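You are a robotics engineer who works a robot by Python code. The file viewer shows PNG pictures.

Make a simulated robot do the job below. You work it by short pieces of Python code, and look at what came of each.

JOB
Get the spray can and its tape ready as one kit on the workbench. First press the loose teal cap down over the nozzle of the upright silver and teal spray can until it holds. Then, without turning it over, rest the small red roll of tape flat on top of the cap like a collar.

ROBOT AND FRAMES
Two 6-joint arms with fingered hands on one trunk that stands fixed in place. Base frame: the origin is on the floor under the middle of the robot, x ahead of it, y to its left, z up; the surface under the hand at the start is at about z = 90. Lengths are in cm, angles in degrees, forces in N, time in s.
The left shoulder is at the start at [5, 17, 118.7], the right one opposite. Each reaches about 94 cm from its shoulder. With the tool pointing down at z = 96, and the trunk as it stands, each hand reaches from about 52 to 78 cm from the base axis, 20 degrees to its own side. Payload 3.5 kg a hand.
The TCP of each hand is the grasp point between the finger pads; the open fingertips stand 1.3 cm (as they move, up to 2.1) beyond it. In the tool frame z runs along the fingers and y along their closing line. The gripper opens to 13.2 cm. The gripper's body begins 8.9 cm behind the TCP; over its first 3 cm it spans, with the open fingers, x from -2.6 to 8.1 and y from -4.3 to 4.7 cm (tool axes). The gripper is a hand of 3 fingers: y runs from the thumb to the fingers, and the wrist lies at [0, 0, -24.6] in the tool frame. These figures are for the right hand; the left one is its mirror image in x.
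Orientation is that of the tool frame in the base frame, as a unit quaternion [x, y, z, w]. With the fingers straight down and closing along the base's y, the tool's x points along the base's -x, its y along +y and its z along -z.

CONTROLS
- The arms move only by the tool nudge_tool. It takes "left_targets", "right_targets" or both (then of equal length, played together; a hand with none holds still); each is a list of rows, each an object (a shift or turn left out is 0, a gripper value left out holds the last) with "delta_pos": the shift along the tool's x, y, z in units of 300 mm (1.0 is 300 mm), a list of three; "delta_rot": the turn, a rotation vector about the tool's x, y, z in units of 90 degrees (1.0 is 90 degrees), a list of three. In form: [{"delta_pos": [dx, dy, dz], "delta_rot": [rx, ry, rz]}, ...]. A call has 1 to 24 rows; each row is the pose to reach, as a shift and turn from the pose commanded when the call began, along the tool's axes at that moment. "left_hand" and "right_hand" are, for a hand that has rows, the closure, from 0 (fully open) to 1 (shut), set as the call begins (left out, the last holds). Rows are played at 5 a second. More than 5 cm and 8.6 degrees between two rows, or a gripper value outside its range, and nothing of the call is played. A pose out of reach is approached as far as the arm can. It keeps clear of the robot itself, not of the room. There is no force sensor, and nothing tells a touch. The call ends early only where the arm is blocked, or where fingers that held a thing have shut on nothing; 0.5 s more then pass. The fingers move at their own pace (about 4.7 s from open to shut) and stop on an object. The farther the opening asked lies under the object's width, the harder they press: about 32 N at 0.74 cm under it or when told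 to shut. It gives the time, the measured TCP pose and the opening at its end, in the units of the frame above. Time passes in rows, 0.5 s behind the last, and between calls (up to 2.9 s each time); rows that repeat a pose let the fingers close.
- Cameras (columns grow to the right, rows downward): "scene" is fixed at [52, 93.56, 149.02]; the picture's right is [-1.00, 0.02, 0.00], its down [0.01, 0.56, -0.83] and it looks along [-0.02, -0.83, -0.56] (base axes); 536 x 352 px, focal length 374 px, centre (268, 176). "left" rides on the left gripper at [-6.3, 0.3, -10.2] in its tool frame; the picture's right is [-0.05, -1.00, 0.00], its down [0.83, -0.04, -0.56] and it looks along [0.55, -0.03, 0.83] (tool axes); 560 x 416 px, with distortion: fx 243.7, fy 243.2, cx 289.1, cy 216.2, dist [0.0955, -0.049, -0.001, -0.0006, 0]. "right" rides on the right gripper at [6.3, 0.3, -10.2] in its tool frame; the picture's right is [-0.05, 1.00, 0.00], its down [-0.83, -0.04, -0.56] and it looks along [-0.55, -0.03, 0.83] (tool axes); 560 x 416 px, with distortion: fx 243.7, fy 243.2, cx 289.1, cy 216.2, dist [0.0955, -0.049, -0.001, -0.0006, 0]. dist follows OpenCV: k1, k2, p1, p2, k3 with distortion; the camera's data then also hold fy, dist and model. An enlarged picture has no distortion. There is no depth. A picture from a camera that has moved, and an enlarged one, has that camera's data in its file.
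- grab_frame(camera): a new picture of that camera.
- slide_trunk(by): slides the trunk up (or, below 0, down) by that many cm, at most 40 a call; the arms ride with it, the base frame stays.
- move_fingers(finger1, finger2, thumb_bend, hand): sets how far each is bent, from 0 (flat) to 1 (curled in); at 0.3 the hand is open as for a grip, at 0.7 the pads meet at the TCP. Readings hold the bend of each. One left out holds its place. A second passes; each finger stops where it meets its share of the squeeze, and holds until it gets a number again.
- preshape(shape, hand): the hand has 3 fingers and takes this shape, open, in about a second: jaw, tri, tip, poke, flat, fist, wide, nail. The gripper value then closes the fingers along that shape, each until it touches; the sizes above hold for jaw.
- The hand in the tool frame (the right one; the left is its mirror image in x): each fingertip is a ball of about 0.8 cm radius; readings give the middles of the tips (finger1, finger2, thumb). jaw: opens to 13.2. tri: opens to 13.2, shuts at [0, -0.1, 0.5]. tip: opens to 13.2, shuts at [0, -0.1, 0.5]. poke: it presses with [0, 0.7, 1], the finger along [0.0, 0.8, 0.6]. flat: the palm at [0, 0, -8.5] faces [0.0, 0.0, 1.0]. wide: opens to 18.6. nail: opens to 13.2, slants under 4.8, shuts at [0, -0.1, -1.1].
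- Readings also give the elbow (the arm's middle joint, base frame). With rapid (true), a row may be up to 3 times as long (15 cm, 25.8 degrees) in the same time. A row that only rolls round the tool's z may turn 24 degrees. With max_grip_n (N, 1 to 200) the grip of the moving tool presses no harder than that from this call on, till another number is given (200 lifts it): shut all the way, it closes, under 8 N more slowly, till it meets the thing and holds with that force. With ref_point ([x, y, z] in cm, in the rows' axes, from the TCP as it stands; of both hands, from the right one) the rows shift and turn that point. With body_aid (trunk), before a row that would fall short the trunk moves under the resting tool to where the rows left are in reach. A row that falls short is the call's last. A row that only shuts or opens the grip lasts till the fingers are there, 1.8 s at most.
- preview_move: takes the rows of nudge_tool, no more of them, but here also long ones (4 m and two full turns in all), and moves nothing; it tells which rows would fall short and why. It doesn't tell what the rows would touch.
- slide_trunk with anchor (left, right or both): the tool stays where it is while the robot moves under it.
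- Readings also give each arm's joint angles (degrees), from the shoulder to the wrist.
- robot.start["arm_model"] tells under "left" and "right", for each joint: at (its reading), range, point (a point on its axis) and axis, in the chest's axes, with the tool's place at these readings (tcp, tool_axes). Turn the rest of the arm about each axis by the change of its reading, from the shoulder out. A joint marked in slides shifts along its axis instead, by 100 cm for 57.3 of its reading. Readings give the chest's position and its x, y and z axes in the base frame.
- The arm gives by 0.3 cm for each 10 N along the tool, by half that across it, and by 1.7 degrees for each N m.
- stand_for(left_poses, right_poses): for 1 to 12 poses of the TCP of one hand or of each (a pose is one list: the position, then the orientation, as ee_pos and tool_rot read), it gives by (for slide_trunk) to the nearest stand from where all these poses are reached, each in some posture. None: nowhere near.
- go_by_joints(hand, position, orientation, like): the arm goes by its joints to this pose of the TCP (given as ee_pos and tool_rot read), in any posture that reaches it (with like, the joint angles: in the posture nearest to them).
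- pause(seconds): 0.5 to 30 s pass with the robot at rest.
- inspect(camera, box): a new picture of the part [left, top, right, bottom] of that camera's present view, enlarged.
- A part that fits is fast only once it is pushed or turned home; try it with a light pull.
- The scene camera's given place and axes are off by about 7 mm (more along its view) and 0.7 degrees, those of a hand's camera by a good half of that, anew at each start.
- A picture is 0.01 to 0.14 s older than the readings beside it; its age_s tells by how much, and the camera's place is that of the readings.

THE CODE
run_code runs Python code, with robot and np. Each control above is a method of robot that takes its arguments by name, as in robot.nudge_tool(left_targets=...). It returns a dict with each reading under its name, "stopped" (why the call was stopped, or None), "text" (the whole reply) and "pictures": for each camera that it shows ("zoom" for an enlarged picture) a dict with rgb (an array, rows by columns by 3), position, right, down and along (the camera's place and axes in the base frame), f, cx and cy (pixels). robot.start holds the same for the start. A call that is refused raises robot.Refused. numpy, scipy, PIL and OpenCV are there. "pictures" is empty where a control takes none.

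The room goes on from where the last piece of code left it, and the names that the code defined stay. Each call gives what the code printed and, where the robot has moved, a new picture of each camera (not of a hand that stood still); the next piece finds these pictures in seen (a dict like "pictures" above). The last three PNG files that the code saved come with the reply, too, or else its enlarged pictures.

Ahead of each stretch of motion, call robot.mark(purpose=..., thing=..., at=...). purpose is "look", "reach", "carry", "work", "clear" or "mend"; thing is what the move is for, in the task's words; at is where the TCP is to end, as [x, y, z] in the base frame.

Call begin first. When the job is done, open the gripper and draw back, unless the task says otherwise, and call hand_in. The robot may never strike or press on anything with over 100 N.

Request:
begin()

```text
The code runs in /workdir/runs/start0.
clock: 0.0
left_ee_pos: [47.47, 47.28, 118.79]
left_tool_rot: [0.0, 1.0, 0.002, 0.003]
left_opening: 13.2
left_shape: jaw
left_bend: [0.3, 0.3, 0.3]
left_fingertips: [[-1.16, 7.37, 0.53], [1.24, 7.35, 0.48], [-0.01, -7.51, 0.41]]
left_joint angles: [35.3, 115.6, 0.0, 8.9, -0.1, -115.2, 54.6]
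left_elbow: [39.78, 41.76, 139.1]
right_ee_pos: [63.08, 0.62, 116.02]
right_tool_rot: [0.0, 1.0, -0.001, 0.001]
right_opening: 13.18
right_shape: jaw
right_bend: [0.3, 0.3, 0.3]
right_fingertips: [[1.21, 7.34, 0.53], [-1.16, 7.31, 0.5], [0.08, -7.49, 0.43]]
right_joint angles: [-16.8, 109.9, 0.0, 12.9, -0.1, -109.8, -73.3]
right_elbow: [54.2, -2.17, 137.34]
trunk travel left (down, up): [-67.2, 3.8]
chest position: [0.01, 0.05, 118.67]
chest axes: [[1.0, 0.0, -0.0001], [0.0, 1.0, -0.0005], [0.0001, 0.0005, 1.0]]
at 0 s; pictures: scene, right, left
```

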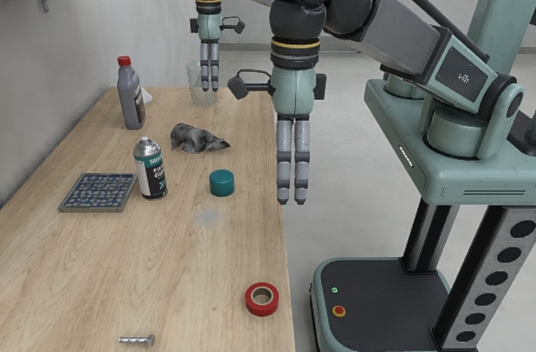

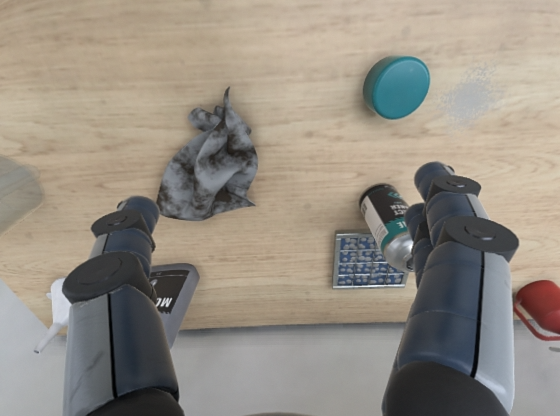

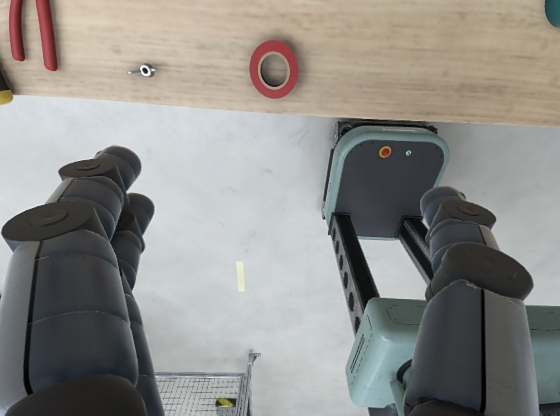

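```python
import json, pprint
from PIL import Image
S=robot.start
print(S.keys())
for k,p in S['pictures'].items():
    print(k,{a:(b if a!='rgb' else b.shape) for a,b in p.items()})
pprint.pprint(S['arm_model'])
z1=robot.inspect(camera='scene',box=[120,120,250,215])
z2=robot.inspect(camera='scene',box=[220,265,310,335])
z3=robot.inspect(camera='right',box=[320,40,480,290])
print(z1['text'])
print({a:(b if a!='rgb' else b.shape) for a,b in z1['pictures']['zoom'].items()})
```

```text
dict_keys(['stopped', 'text', 'clock', 'left_ee_pos', 'left_tool_rot', 'left_opening', 'left_shape', 'left_bend', 'left_fingertips', 'left_joint angles', 'left_elbow', 'right_ee_pos', 'right_tool_rot', 'right_opening', 'right_shape', 'right_bend', 'right_fingertips', 'right_joint angles', 'right_elbow', 'trunk travel left (down, up)', 'chest position', 'chest axes', 'pictures', 'arm_model'])
scene {'position': array([ 52.  ,  93.56, 149.02]), 'right': array([-0.9998,  0.0195,  0.    ]), 'down': array([ 0.0108,  0.555 , -0.8318]), 'along': array([-0.0162, -0.8316, -0.5551]), 'f': 374.1, 'cx': 268.0, 'cy': 176.0, 'age_s': 0.029, 'rgb': (352, 536, 3)}
right {'position': array([ 56.86,   0.75, 126.21]), 'right': array([ 5.100e-02,  9.987e-01, -4.000e-04]), 'down': array([ 0.8296, -0.0422,  0.5567]), 'along': array([ 0.556 , -0.0288, -0.8307]), 'f': 243.7, 'cx': 289.1, 'cy': 216.2, 'fy': 243.2, 'dist': array([ 0.0955, -0.049 , -0.001 , -0.0006,  0.    ]), 'model': 'radial', 'age_s': 0.035, 'rgb': (416, 560, 3)}
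left {'position': array([ 53.66,  47.55, 128.95]), 'right': array([ 0.0509, -0.9987, -0.004 ]), 'down': array([-0.834 , -0.0447,  0.5498]), 'along': array([-0.5493, -0.0245, -0.8352]), 'f': 243.7, 'cx': 289.1, 'cy': 216.2, 'fy': 243.2, 'dist': array([ 0.0955, -0.049 , -0.001 , -0.0006,  0.    ]), 'model': 'radial', 'age_s': 0.023, 'rgb': (416, 560, 3)}
{'left': {'at': [35.34, 115.59, 0.01, 8.91, -0.11, -115.17, 54.6],
          'axis': [[-0.0001, -0.0005, 1.0],
                   [0.5785, -0.8157, -0.0004],
                   [0.0, 0.0, 0.0],
                   [0.7356, 0.5215, 0.4324],
                   [-0.7356, -0.5215, -0.4324],
                   [0.5791, -0.8152, -0.0021],
                   [-0.0052, -0.0063, 1.0]],
          'point': [[4.99, 16.94, -12.92],
                    [4.98, 16.93, 0.08],
                    [27.05, 32.58, 13.05],
                    [39.96, 41.73, 20.64],
                    [39.96, 41.73, 20.64],
                    [47.32, 46.94, 24.96],
                    [47.35, 46.98, 18.46]],
          'range': [[-107.0, 107.0],
                    [38.0, 138.0],
                    [0.0, 0.0],
                    [0.0, 16.0],
                    [-164.0, 164.0],
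                    [-115.0, 115.0],
                    [-172.0, 172.0]],
          'slides': [False, False, False, True, False, False, False],
          'tcp': [47.44, 47.1, 0.33],
          'tool_axes': [[-1.0, 0.0002, -0.0052],
                        [0.0001, 1.0, 0.0063],
                        [0.0052, 0.0063, -1.0]]},
 'right': {'at': [-16.77, 109.94, 0.0, 12.86, -0.08, -109.84, -73.27],
           'axis': [[0.0001, 0.0005, -1.0],
                    [0.2886, -0.9575, -0.0005],
                    [0.0, 0.0, 0.0],
                    [0.9, 0.2711, 0.3412],
                    [0.9, 0.2711, 0.3412],
                    [0.2881, -0.9576, 0.0008],
                    [0.0021, -0.0002, -1.0]],
           'point': [[4.99, -17.06, -12.94],
                     [4.98, -17.07, 0.06],
                     [31.98, -8.93, 10.3],
                     [53.98, -2.31, 18.64],
                     [53.98, -2.31, 18.64],
                     [62.98, 0.4, 22.05],
                     [62.99, 0.4, 15.55]],
           'range': [[-107.0, 107.0],
                     [38.0, 138.0],
                     [0.0, 0.0],
                     [0.0, 16.0],
                     [-164.0, 164.0],
                     [-115.0, 115.0],
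                     [-172.0, 172.0]],
           'slides': [False, False, False, True, False, False, False],
           'tcp': [63.03, 0.4, -2.58],
           'tool_axes': [[-1.0, -0.0002, -0.0021],
                         [-0.0002, 1.0, -0.0002],
                         [0.0021, -0.0002, -1.0]]}}
3.71 times; it has an f, cx and cy of its own
{'position': array([ 52.  ,  93.56, 149.02]), 'right': array([-0.9998,  0.0195,  0.    ]), 'down': array([ 0.0108,  0.555 , -0.8318]), 'along': array([-0.0162, -0.8316, -0.5551]), 'f': 1386.2, 'cx': 575.5, 'cy': 207.5, 'age_s': 0.029, 'rgb': (352, 536, 3)}
at 0 s; pictures: 002_zoom.png, 003_zoom.png, 004_zoom.png
```

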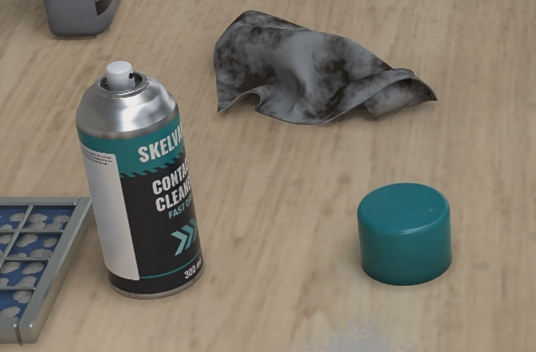

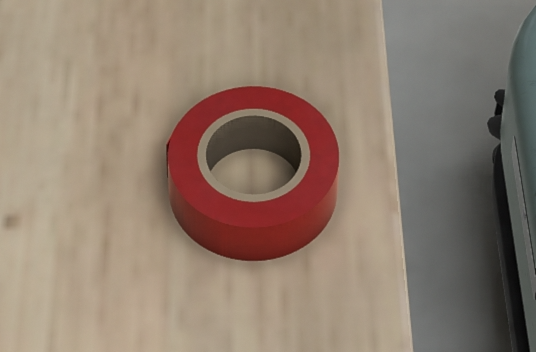

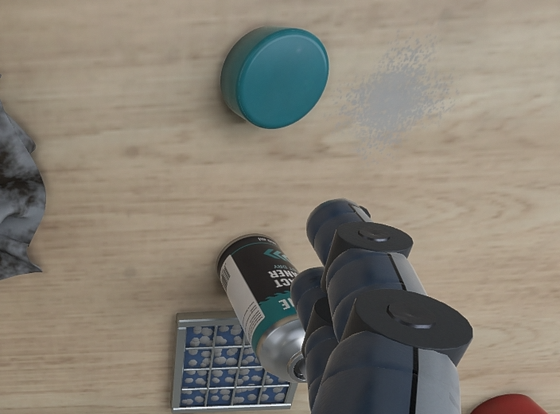

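```python
import cv2
from scipy.spatial.transform import Rotation as Rot
from scipy.optimize import least_squares
def ray(p,u,v):
    if 'dist' in p and p['dist'] is not None:
        K=np.array([[p['f'],0,p['cx']],[0,p.get('fy',p['f']),p['cy']],[0,0,1]])
        x,y=cv2.undistortPoints(np.array([[[u,v]]],float),K,np.array(p['dist']))[0,0]
    else:
        x=(u-p['cx'])/p['f']; y=(v-p['cy'])/p.get('fy',p['f'])
    d=x*np.array(p['right'])+y*np.array(p['down'])+np.array(p['along'])
    return np.array(p['position']),d/np.linalg.norm(d)
def onz(p,u,v,z):
    o,d=ray(p,u,v); return o+d*(z-o[2])/d[2]
def proj(p,P):
    P=np.atleast_2d(P)-np.array(p['position'])
    x=P@p['right']/(P@p['along']); y=P@p['down']/(P@p['along'])
    if 'dist' in p and p['dist'] is not None:
        k1,k2,p1,p2,k3=p['dist']; r2=x*x+y*y
        s=1+k1*r2+k2*r2**2+k3*r2**3
        x,y=x*s+2*p1*x*y+p2*(r2+2*x*x), y*s+p1*(r2+2*y*y)+2*p2*x*y
    return np.stack([x*p['f']+p['cx'],y*p.get('fy',p['f'])+p['cy']],1)
def tri(*rs):
    A=np.zeros((3,3));b=np.zeros(3)
    for o,d in rs:
        M=np.eye(3)-np.outer(d,d);A+=M;b+=M@o
    P=np.linalg.solve(A,b)
    return P,[np.linalg.norm(np.cross(P-o,d)) for o,d in rs]
def zoom(cam,box):
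    return robot.inspect(camera=cam,box=box)['pictures']['zoom']
Z={}
Z['s_cap']=zoom('scene',[178,154,268,213])
Z['s_can']=zoom('scene',[96,130,206,202])
Z['s_cantop']=zoom('scene',[102,120,192,179])
Z['s_tape']=z2['pictures']['zoom']
Z['r_cap']=zoom('right',[346,49,446,124])
Z['r_can']=zoom('right',[326,175,466,280])
Z['l_tape']=zoom('left',[226,33,322,105])
def save(name,p,s=2):
    im=Image.fromarray(p['rgb'].astype(np.uint8)); im=im.resize((im.width*s,im.height*s),Image.BICUBIC); im.save(name+'.png')
for k in Z: save(k,Z[k])
for k in Z: print(k,{a:(b if a!='rgb' else b.shape) for a,b in Z[k].items() if a in('f','cx','cy','fy','dist','rgb')})
```

```text
s_cap {'f': 2228.1, 'cx': 536.0, 'cy': 131.3, 'rgb': (352, 536, 3)}
s_can {'f': 1823.0, 'cx': 838.1, 'cy': 224.7, 'rgb': (352, 536, 3)}
s_cantop {'f': 2228.1, 'cx': 988.6, 'cy': 333.8, 'rgb': (352, 536, 3)}
s_tape {'f': 1881.3, 'cx': 283.1, 'cy': -447.5, 'rgb': (352, 536, 3)}
r_cap {'f': 1389.4, 'cx': -308.6, 'cy': 921.3, 'rgb': (414, 560, 3)}
r_can {'f': 964.3, 'cx': -131.0, 'cy': 162.3, 'rgb': (414, 560, 3)}
l_tape {'f': 1453.8, 'cx': 367.4, 'cy': 1058.6, 'rgb': (414, 560, 3)}
at 0 s; pictures: r_cap.png, r_can.png, l_tape.png
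```

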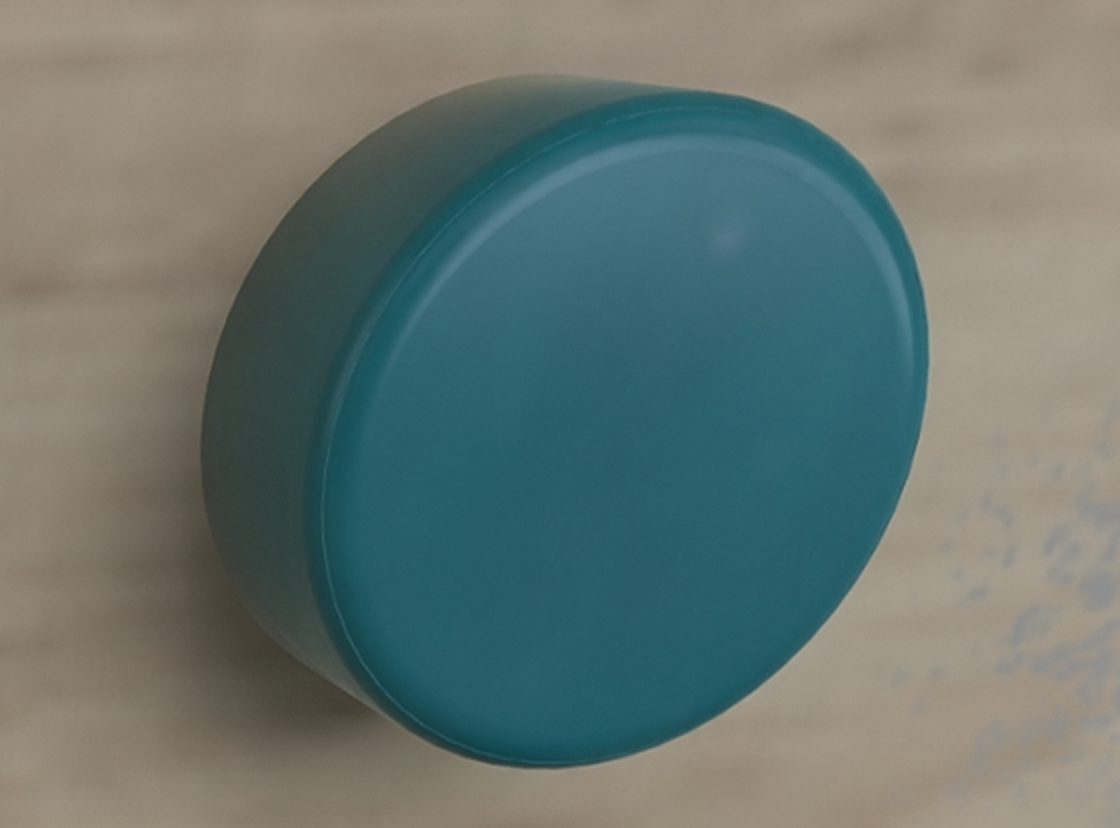

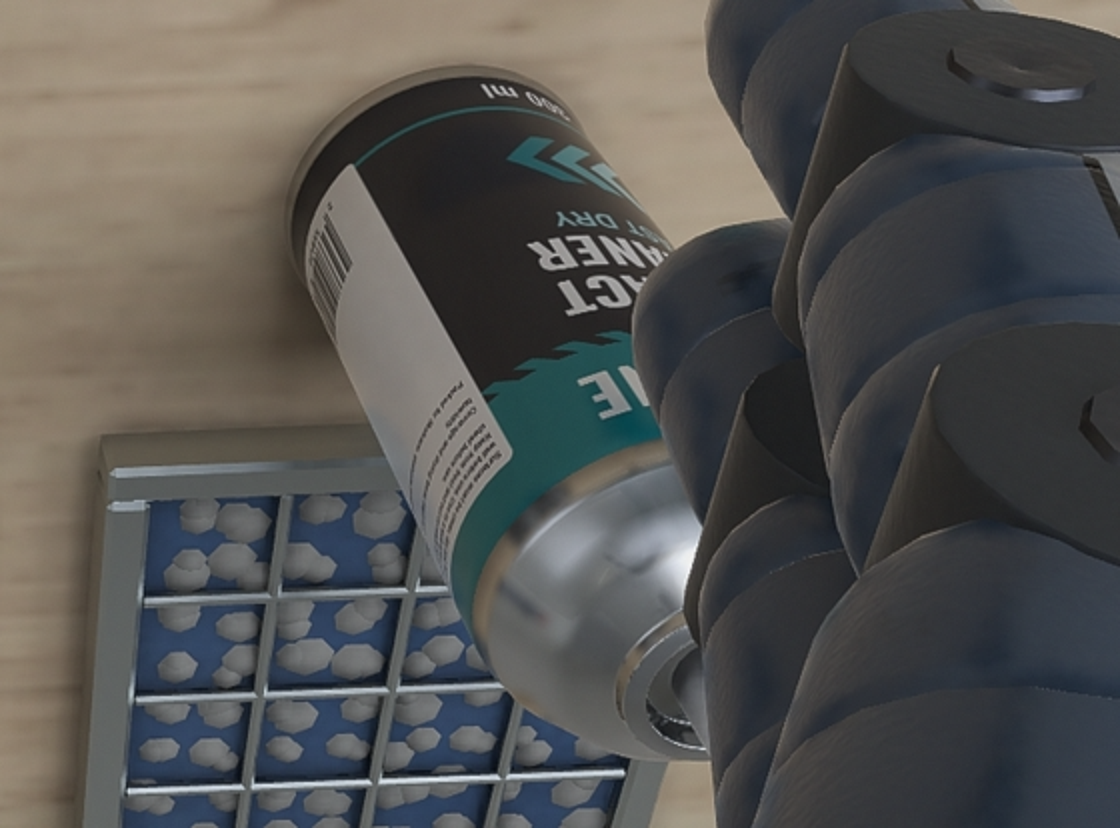

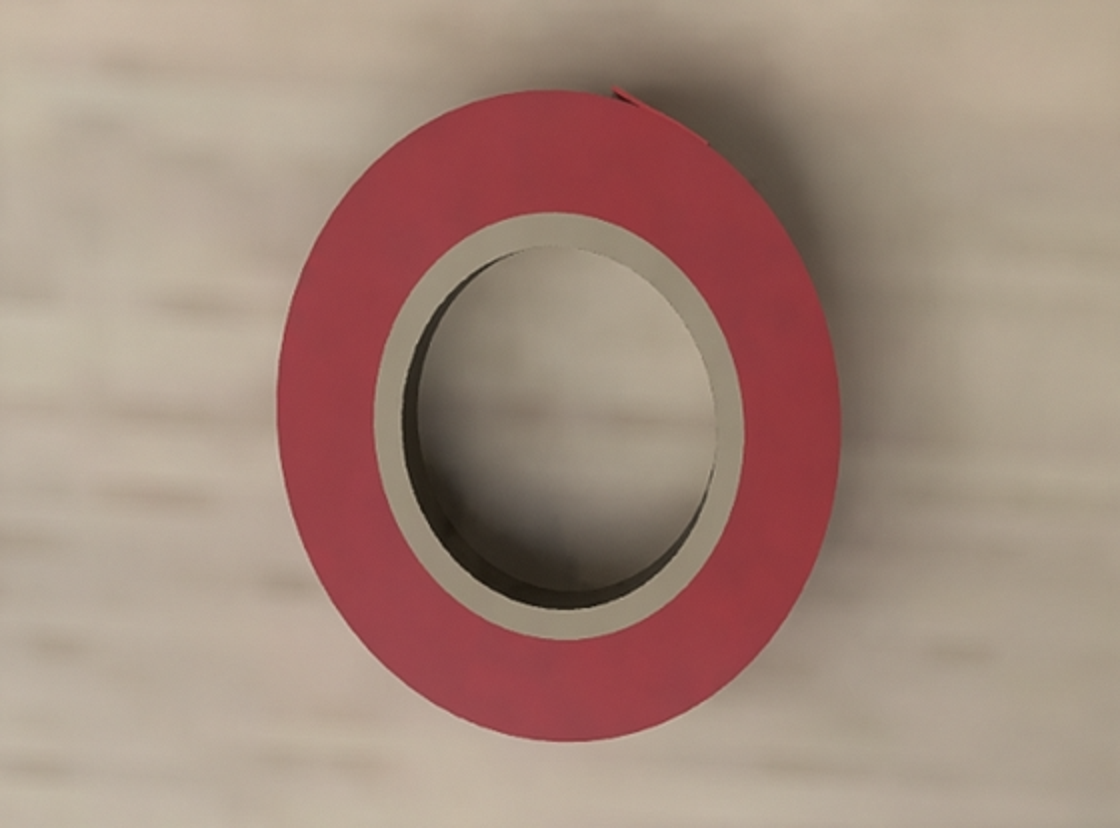

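View /workdir/runs/start0/s_can.png

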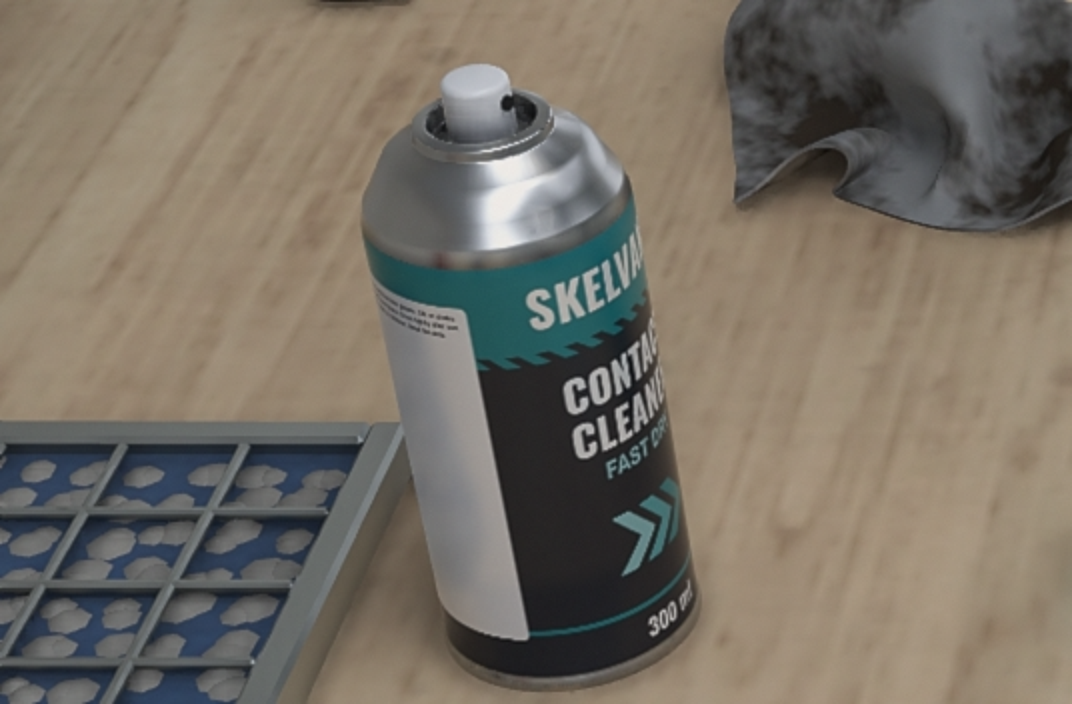

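View /workdir/runs/start0/s_cap.png

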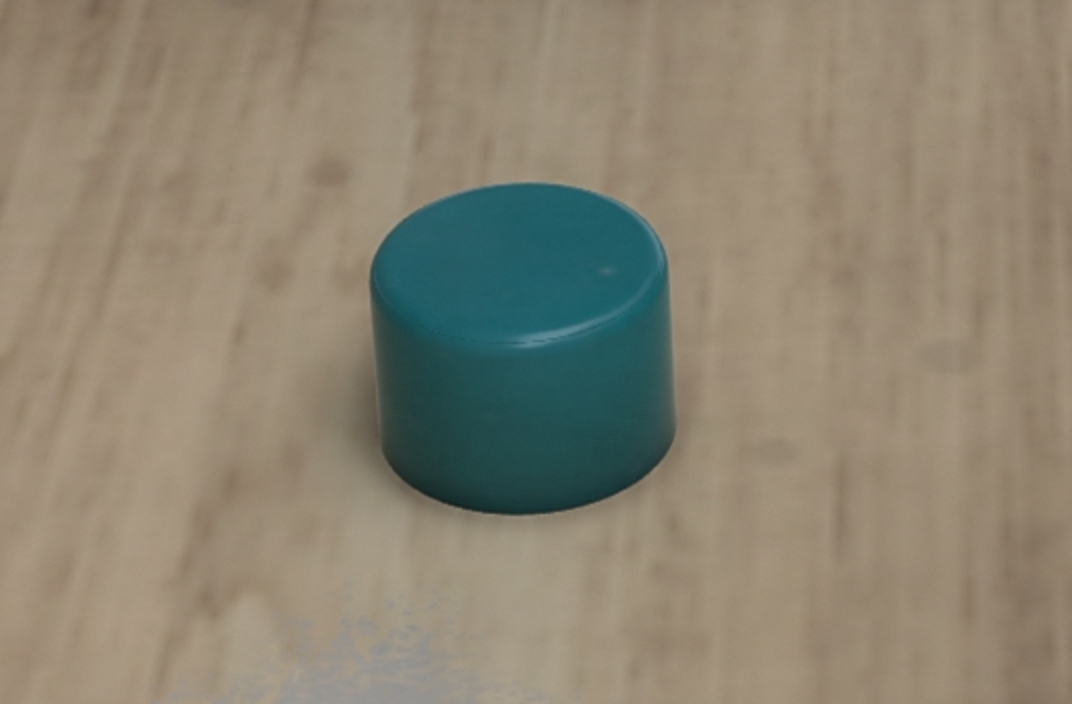

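View /workdir/runs/start0/s_tape.png

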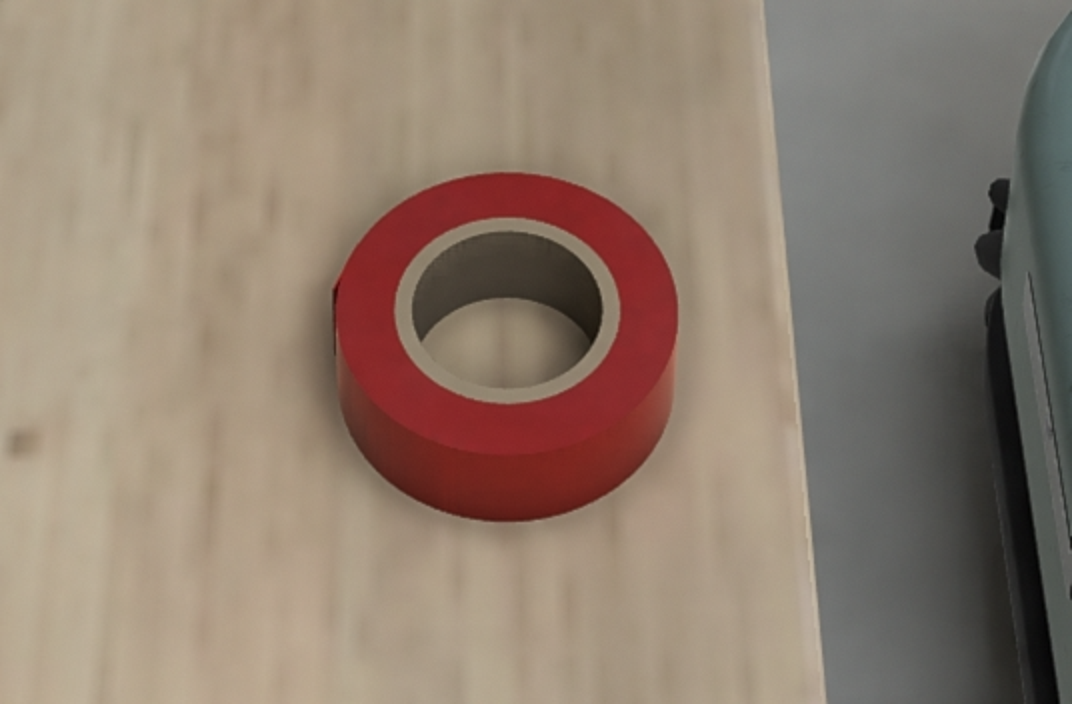

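```python
np.set_printoptions(precision=2,suppress=True)
def R2(k,u,v): return ray(Z[k],u/2,v/2)
print('cap top',tri(R2('s_cap',518,260),R2('r_cap',632,440)))
print('tape top',tri(R2('s_tape',507,309),R2('l_tape',559,430)))
print('can base', onz(Z['s_can'],573/2,615/2,90))
# label corner
for z in (89,90,91): print(z,onz(Z['s_can'],573/2,615/2,z),onz(Z['r_can'],440/2,215/2,z),onz(Z['s_cap'],529/2,433/2,z),onz(Z['s_tape'],507/2,380/2,z))
print('text A',tri(R2('s_can',614,517),R2('r_can',540,186)), tri(R2('s_can',622,576),R2('r_can',531,137)),tri(R2('s_can',614,517),R2('r_can',508,160)))
```

```text
cap top (array([61.87, 13.03, 95.41]), [np.float64(0.5675621945994583), np.float64(0.5675621945994735)])
tape top (array([51.89, 49.46, 93.71]), [np.float64(0.31614585002604495), np.float64(0.31614585002604745)])
can base [80.55 12.7  90.  ]
89 [81.03 11.33 89.  ] [79.61 15.29 89.  ] [62.84 10.44 89.  ] [52.23 47.39 89.  ]
90 [80.55 12.7  90.  ] [79.  14.9 90. ] [62.66 11.83 90.  ] [52.22 48.16 90.  ]
91 [80.07 14.07 91.  ] [78.39 14.51 91.  ] [62.48 13.21 91.  ] [52.22 48.93 91.  ]
text A (array([77.12, 15.19, 94.35]), [np.float64(1.1389683750865707), np.float64(1.1389683750865633)]) (array([77.02, 15.55, 92.72]), [np.float64(1.2037170424550852), np.float64(1.2037170424550911)]) (array([77.05, 14.71, 93.91]), [np.float64(1.389207777463216), np.float64(1.3892077774631857)])
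at 0 s; pictures: none, as the robot has not moved
```

```python
def tiles(cam,x0,y0,x1,y1,w,h):
    out=[]
    nx=int(np.ceil((x1-x0)/w*1.05)); ny=int(np.ceil((y1-y0)/h*1.05))
    for yy in np.linspace(y0,y1-h,ny):
        for xx in np.linspace(x0,x1-w,nx):
            out.append(zoom(cam,[int(xx),int(yy),int(xx)+w,int(yy)+h]))
    return out
T={}
T['s']=tiles('scene',0,90,300,352,107,70)
T['r0']=tiles('right',0,0,560,330,186,138)
T['l0']=tiles('left',0,0,560,130,140,104)
Z['s_lf']=zoom('scene',[248,160,338,219])
Z['s_rf']=zoom('scene',[165,45,255,104])
def ortho(ts,z,x0=44,x1=104,y0=-30,y1=80,res=0.05):
    xs=np.arange(x0,x1,res); ys=np.arange(y0,y1,res)
    X,Y=np.meshgrid(xs,ys,indexing='ij')
    P=np.stack([X.ravel(),Y.ravel(),np.full(X.size,z)],1)
    out=np.zeros(X.shape+(3,),np.float32); W=np.zeros(X.shape,np.float32)
    for p in ts:
        uv=proj(p,P).astype(np.float32); u=uv[:,0].reshape(X.shape)-0.5; v=uv[:,1].reshape(X.shape)-0.5
        h,w=p['rgb'].shape[:2]
        wt=np.clip(np.minimum(np.minimum(u,w-1-u),np.minimum(v,h-1-v)),0,30)*(((P-p['position'])@p['along']).reshape(X.shape)>0)
        im=cv2.remap(p['rgb'].astype(np.float32),u,v,cv2.INTER_LINEAR)
        out+=im*wt[...,None]; W+=wt
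    return (out/np.maximum(W,1e-6)[...,None]).astype(np.uint8),W>0
O={k:ortho(T[k],91) for k in T}
for k in O: Image.fromarray(O[k][0]).save('o_'+k+'.png')
```

```text
at 0 s; pictures: none, as the robot has not moved
```

```python
print(len(T['s']),len(T['r0']),len(T['l0']))
import os; print([f for f in os.listdir('.') if not f[0].isdigit()])
for k in O: Image.fromarray(O[k][0]).resize((1540,840)).save('ov_'+k+'.png')
```

```text
12 12 10
['s_can.png', 'now.json', '.link', '.new', '.mark', 's_tape.png', 's_cantop.png', 'r_can.png', '.shown', 'o_s.png', 'r_cap.png', 'printed.txt', 's_cap.png', 'o_l0.png', 'pics', 'o_r0.png', 'l_tape.png']
at 0 s; pictures: ov_s.png, ov_r0.png, ov_l0.png
```

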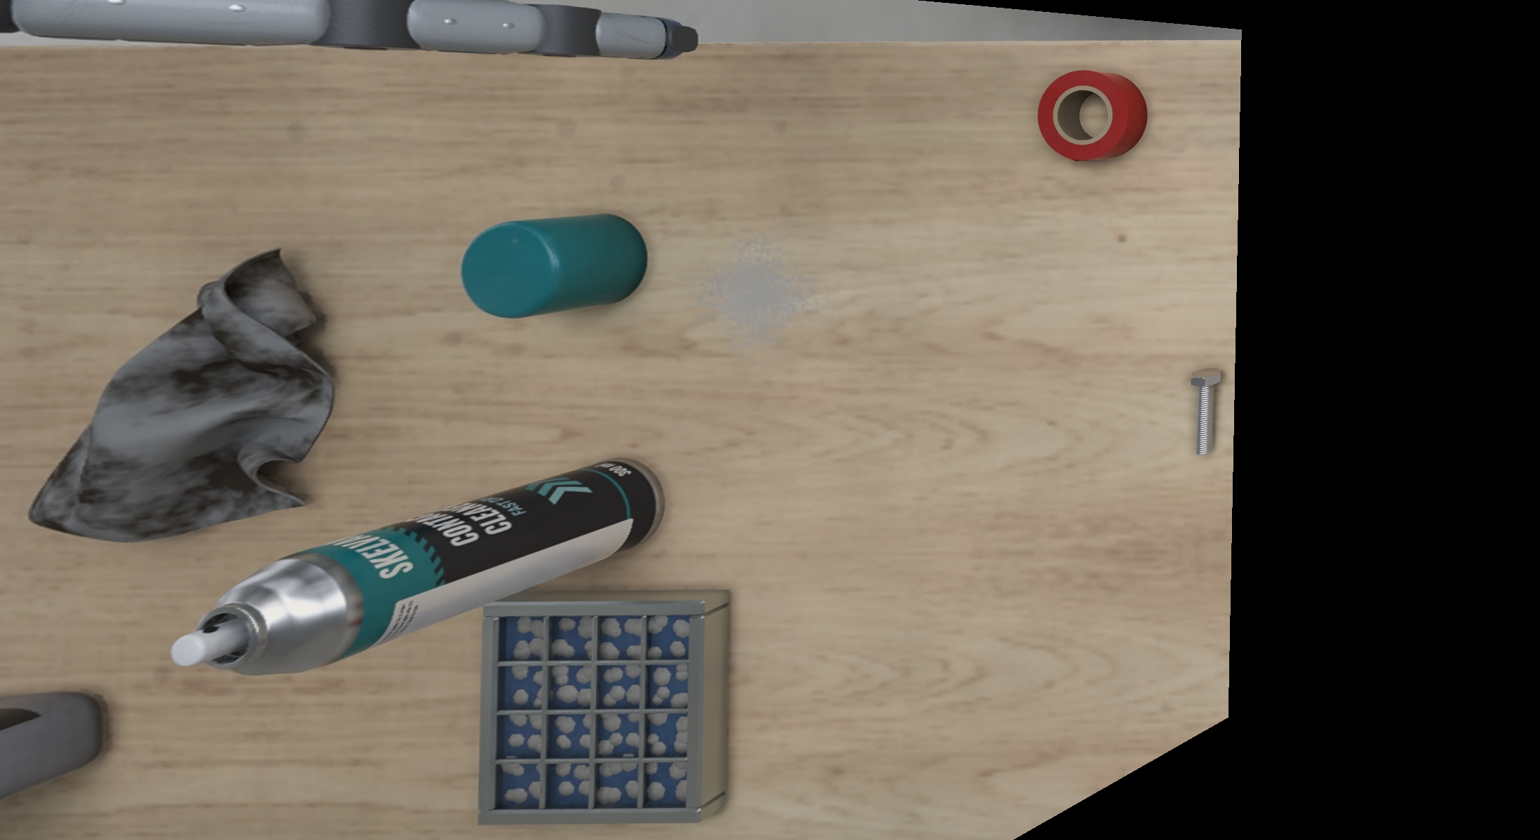

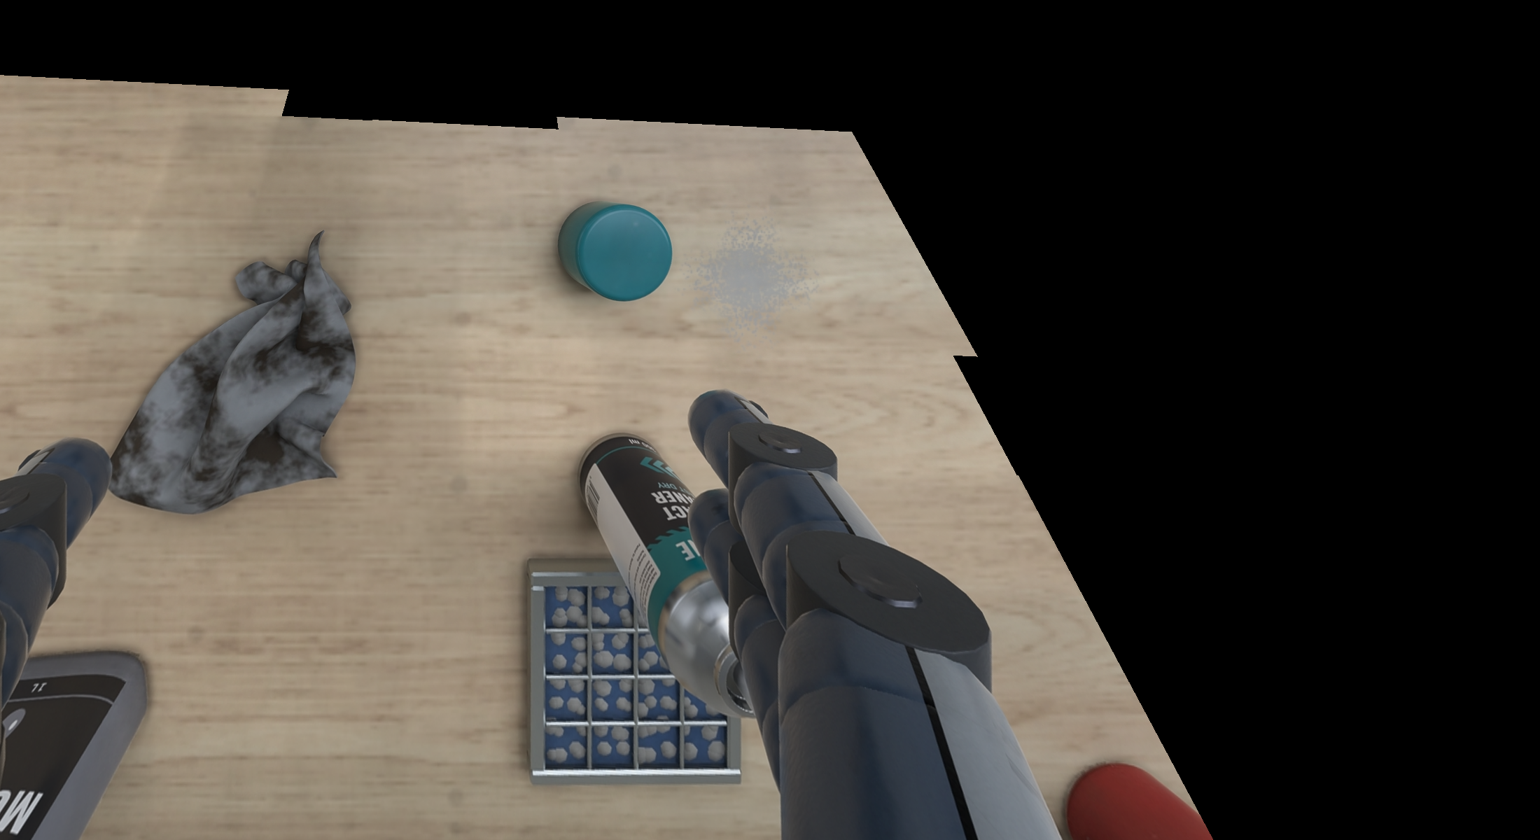

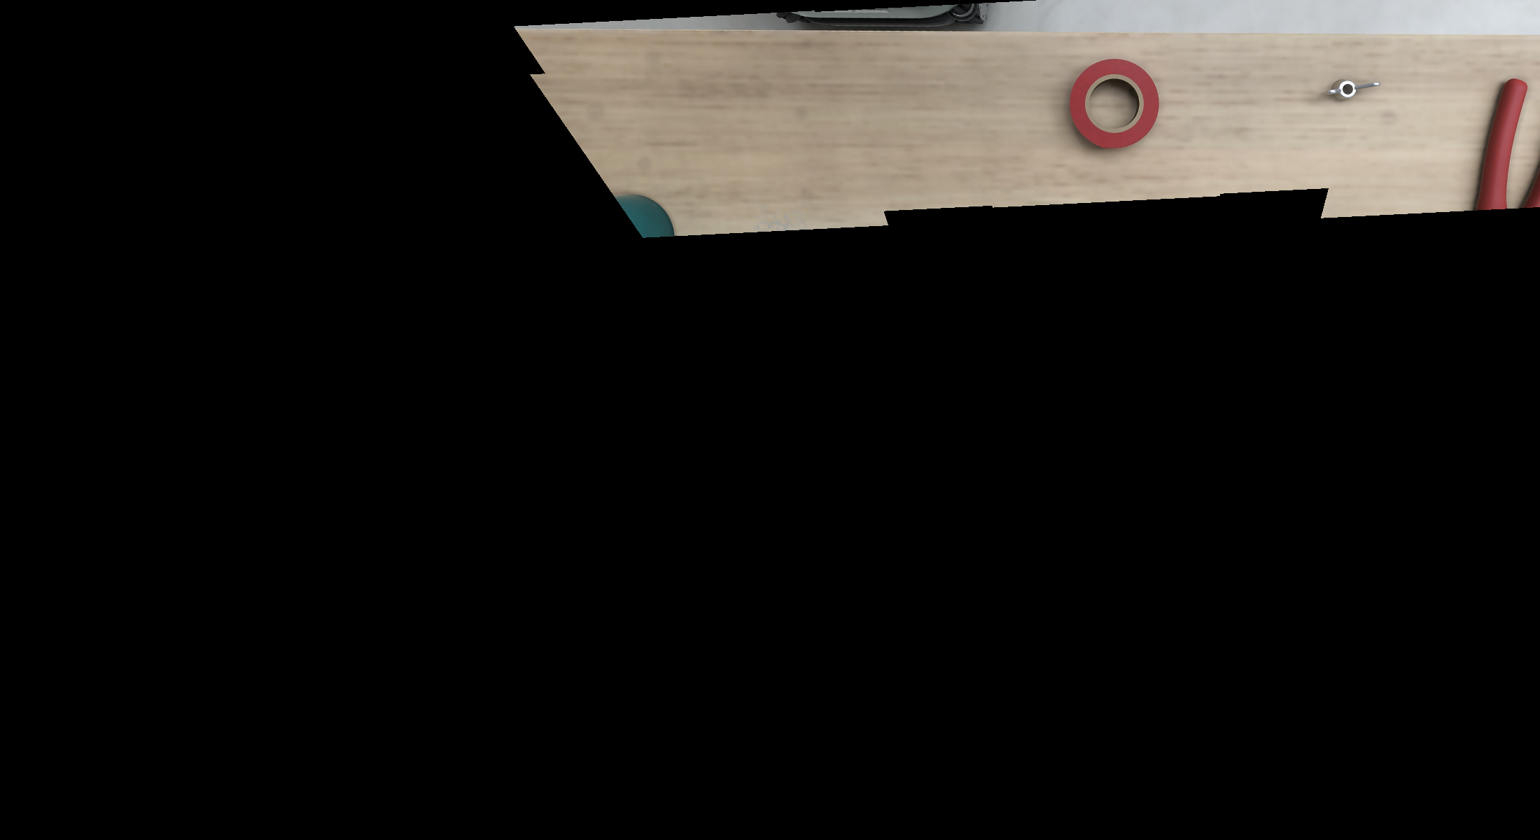

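```python
def prep(o):
    im,m=o; g=np.log(cv2.cvtColor(im,cv2.COLOR_RGB2GRAY).astype(np.float32)+5)
    f=im.astype(np.float32)
    wood=m&(f[...,0]>110)&(f[...,0]-f[...,2]>15)&(f[...,0]-f[...,1]<40)&(f[...,0]>f[...,1])
    return cv2.GaussianBlur(g,(0,0),1.5)-cv2.GaussianBlur(g,(0,0),8), cv2.erode(wood.astype(np.uint8),np.ones((15,15),np.uint8))
def match(a,b,z,sr=60,hw=45,step=45,x0=44,y0=-30,res=0.05,th=0.7):
    A,ma=prep(a);B,mb=prep(b); out=[]
    for i in range(hw,A.shape[0]-hw,step):
        for j in range(hw,A.shape[1]-hw,step):
            if ma[i-hw:i+hw+1,j-hw:j+hw+1].min()==0: continue
            i0=max(0,i-hw-sr);j0=max(0,j-hw-sr)
            sub=B[i0:i+hw+sr+1,j0:j+hw+sr+1]
            r=cv2.matchTemplate(sub,A[i-hw:i+hw+1,j-hw:j+hw+1],cv2.TM_CCOEFF_NORMED)
            _,mx,_,(bj,bi)=cv2.minMaxLoc(r)
            if mx<th or bi in(0,r.shape[0]-1) or bj in(0,r.shape[1]-1): continue
            ii=i0+bi+hw;jj=j0+bj+hw
            if mb[ii-hw:ii+hw+1,jj-hw:jj+hw+1].min()==0: continue
            di=0.5*(r[bi-1,bj]-r[bi+1,bj])/(r[bi-1,bj]-2*mx+r[bi+1,bj]); dj=0.5*(r[bi,bj-1]-r[bi,bj+1])/(r[bi,bj-1]-2*mx+r[bi,bj+1])
            out.append([x0+i*res,y0+j*res,z,x0+(ii+di)*res,y0+(jj+dj)*res,z,mx])
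    return np.array(out)
M={}
for a,b in (('s','r0'),('s','l0'),('r0','l0')):
    M[a,b]=match(O[a],O[b],91); print(a,b,len(M[a,b]))
m=M['s','r0']; print(np.c_[m[:,:2],m[:,3:5]-m[:,:2],m[:,6]][::5])
m=M['s','l0']; print(np.c_[m[:,:2],m[:,3:5]-m[:,:2],m[:,6]][::3])
from PIL import ImageDraw
def tipsW(r,h): return Rot.from_quat(r[h+'_tool_rot']).apply(r[h+'_fingertips'])+r[h+'_ee_pos']
def drawtips(name,p,tips,s=2):
    im=Image.fromarray(p['rgb']).resize((p['rgb'].shape[1]*s,p['rgb'].shape[0]*s),Image.BICUBIC); d=ImageDraw.Draw(im)
    for t in tips:
        a=t-p['position'];L=np.linalg.norm(a);a/=L;e1=np.cross(a,[0.3,0.1,1]);e1/=np.linalg.norm(e1);e2=np.cross(a,e1)
        th=np.linspace(0,2*np.pi,40); pts=proj(p,t+0.8*(np.outer(np.cos(th),e1)+np.outer(np.sin(th),e2)))*s
        d.line([tuple(x) for x in pts],fill=(255,255,0))
    im.save(name+'.png')
drawtips('a',Z['s_lf'],tipsW(S,'left'));drawtips('b',Z['s_rf'],tipsW(S,'right'));drawtips('c',S['pictures']['right'],tipsW(S,'right'))
```

```text
s r0 116
s l0 42
r0 l0 0
[[ 55.25 -27.75  -0.99   1.91   0.9 ]
 [ 55.25 -16.5   -0.92   1.43   0.8 ]
 [ 57.5  -21.    -1.04   1.66   0.88]
 [ 57.5   -9.75  -0.96   1.1    0.8 ]
 [ 57.5    1.5   -0.86   0.51   0.92]
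 [ 59.75 -27.75  -1.23   2.07   0.9 ]
 [ 59.75 -16.5   -1.14   1.52   0.92]
 [ 62.   -25.5   -1.3    2.     0.92]
 [ 62.    -0.75  -1.11   0.7    0.88]
 [ 64.25  -3.    -1.27   0.93   0.88]
 [ 66.5  -23.25  -1.46   2.02   0.89]
 [ 68.75 -25.5   -1.62   2.15   0.88]
 [ 68.75  35.25  -1.22  -1.18   0.89]
 [ 71.     3.75  -1.57   0.64   0.84]
 [ 71.    15.    -1.45   0.03   0.88]
 [ 71.    35.25  -1.34  -1.19   0.84]
 [ 73.25   3.75  -1.64   0.71   0.91]
 [ 73.25  15.    -1.58   0.06   0.89]
 [ 75.5   -0.75  -1.77   0.99   0.88]
 [ 75.5   37.5   -1.53  -1.33   0.88]
 [ 80.    37.5   -1.82  -1.2    0.81]
 [ 86.75 -23.25  -2.56   2.6    0.84]
 [ 93.5    1.5   -2.85   1.23   0.88]
 [ 95.75  46.5   -2.81  -1.56   0.82]]
[[50.75 10.5  -1.16  2.2   0.77]
 [50.75 26.25 -0.96  1.4   0.93]
 [50.75 33.   -0.88  1.13  0.94]
 [50.75 39.75 -0.81  0.92  0.95]
 [53.   15.   -1.15  1.83  0.93]
 [53.   21.75 -1.06  1.57  0.94]
 [53.   28.5  -0.97  1.34  0.89]
 [53.   35.25 -0.91  1.07  0.93]
 [53.   55.5  -0.67  0.43  0.71]
 [55.25 19.5  -1.16  1.68  0.92]
 [55.25 26.25 -1.08  1.43  0.93]
 [55.25 33.   -1.02  1.2   0.92]
 [55.25 39.75 -0.93  0.95  0.94]
 [57.5  24.   -1.22  1.53  0.91]]
at 0 s; pictures: a.png, b.png, c.png
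```

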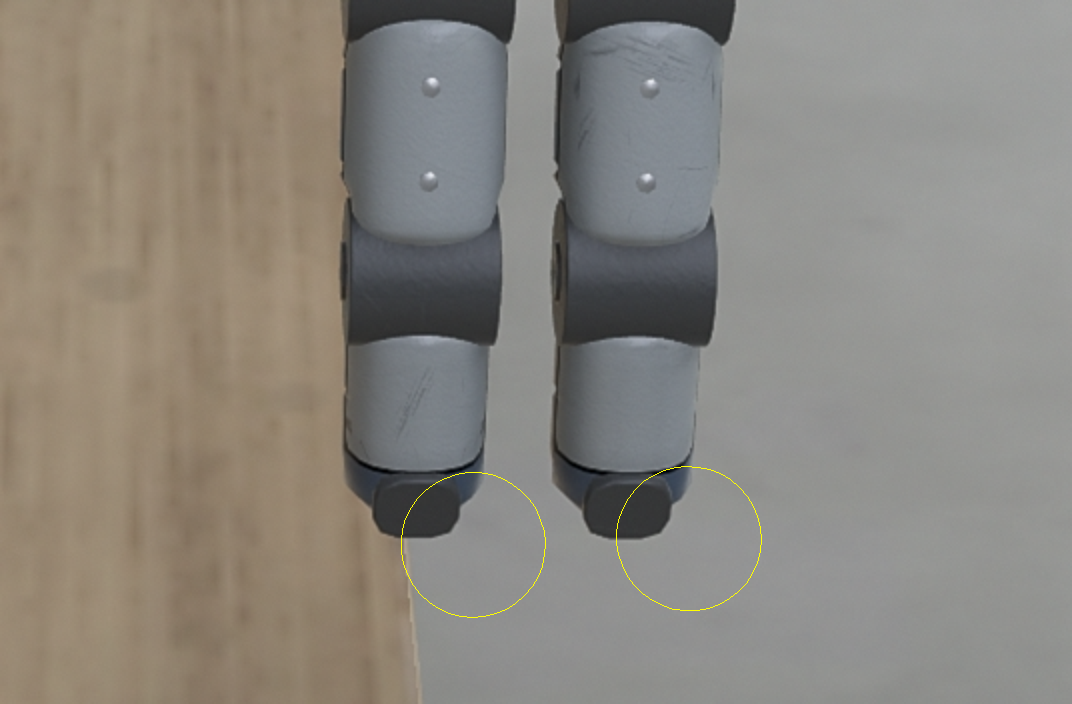

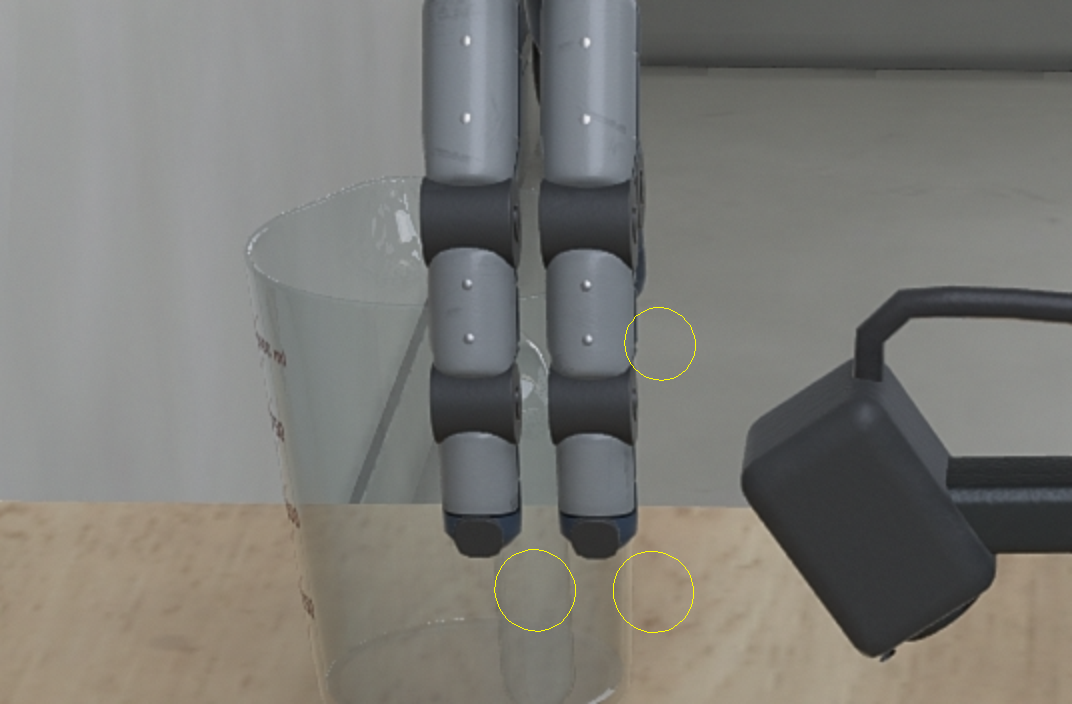

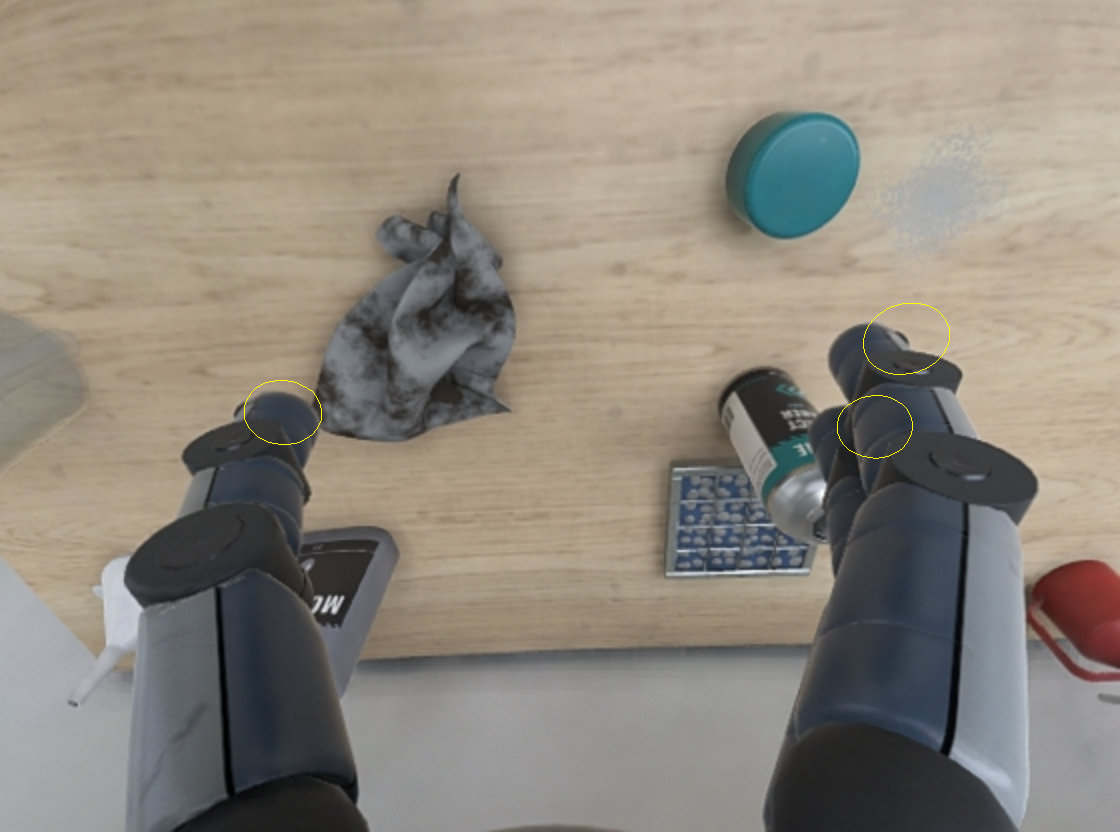

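```python
Z['r_f']=zoom('right',[370,150,500,247]); Z['r_t']=zoom('right',[75,170,205,267])
Z['l_f']=zoom('left',[55,135,185,232]); Z['l_t']=zoom('left',[385,165,515,262])
def mont(name,ks):
    ims=[Z[k]['rgb'][:412] for k in ks]; im=np.vstack([np.hstack(ims[:2]),np.hstack(ims[2:])]); Image.fromarray(im).save(name+'.png')
print([Z[k]['rgb'].shape for k in ['r_f','r_t','l_f','l_t']])
mont('a',['r_f','r_t','l_f','l_t'])
```

```text
[(414, 560, 3), (414, 560, 3), (414, 560, 3), (414, 560, 3)]
at 0 s; pictures: a.png
```

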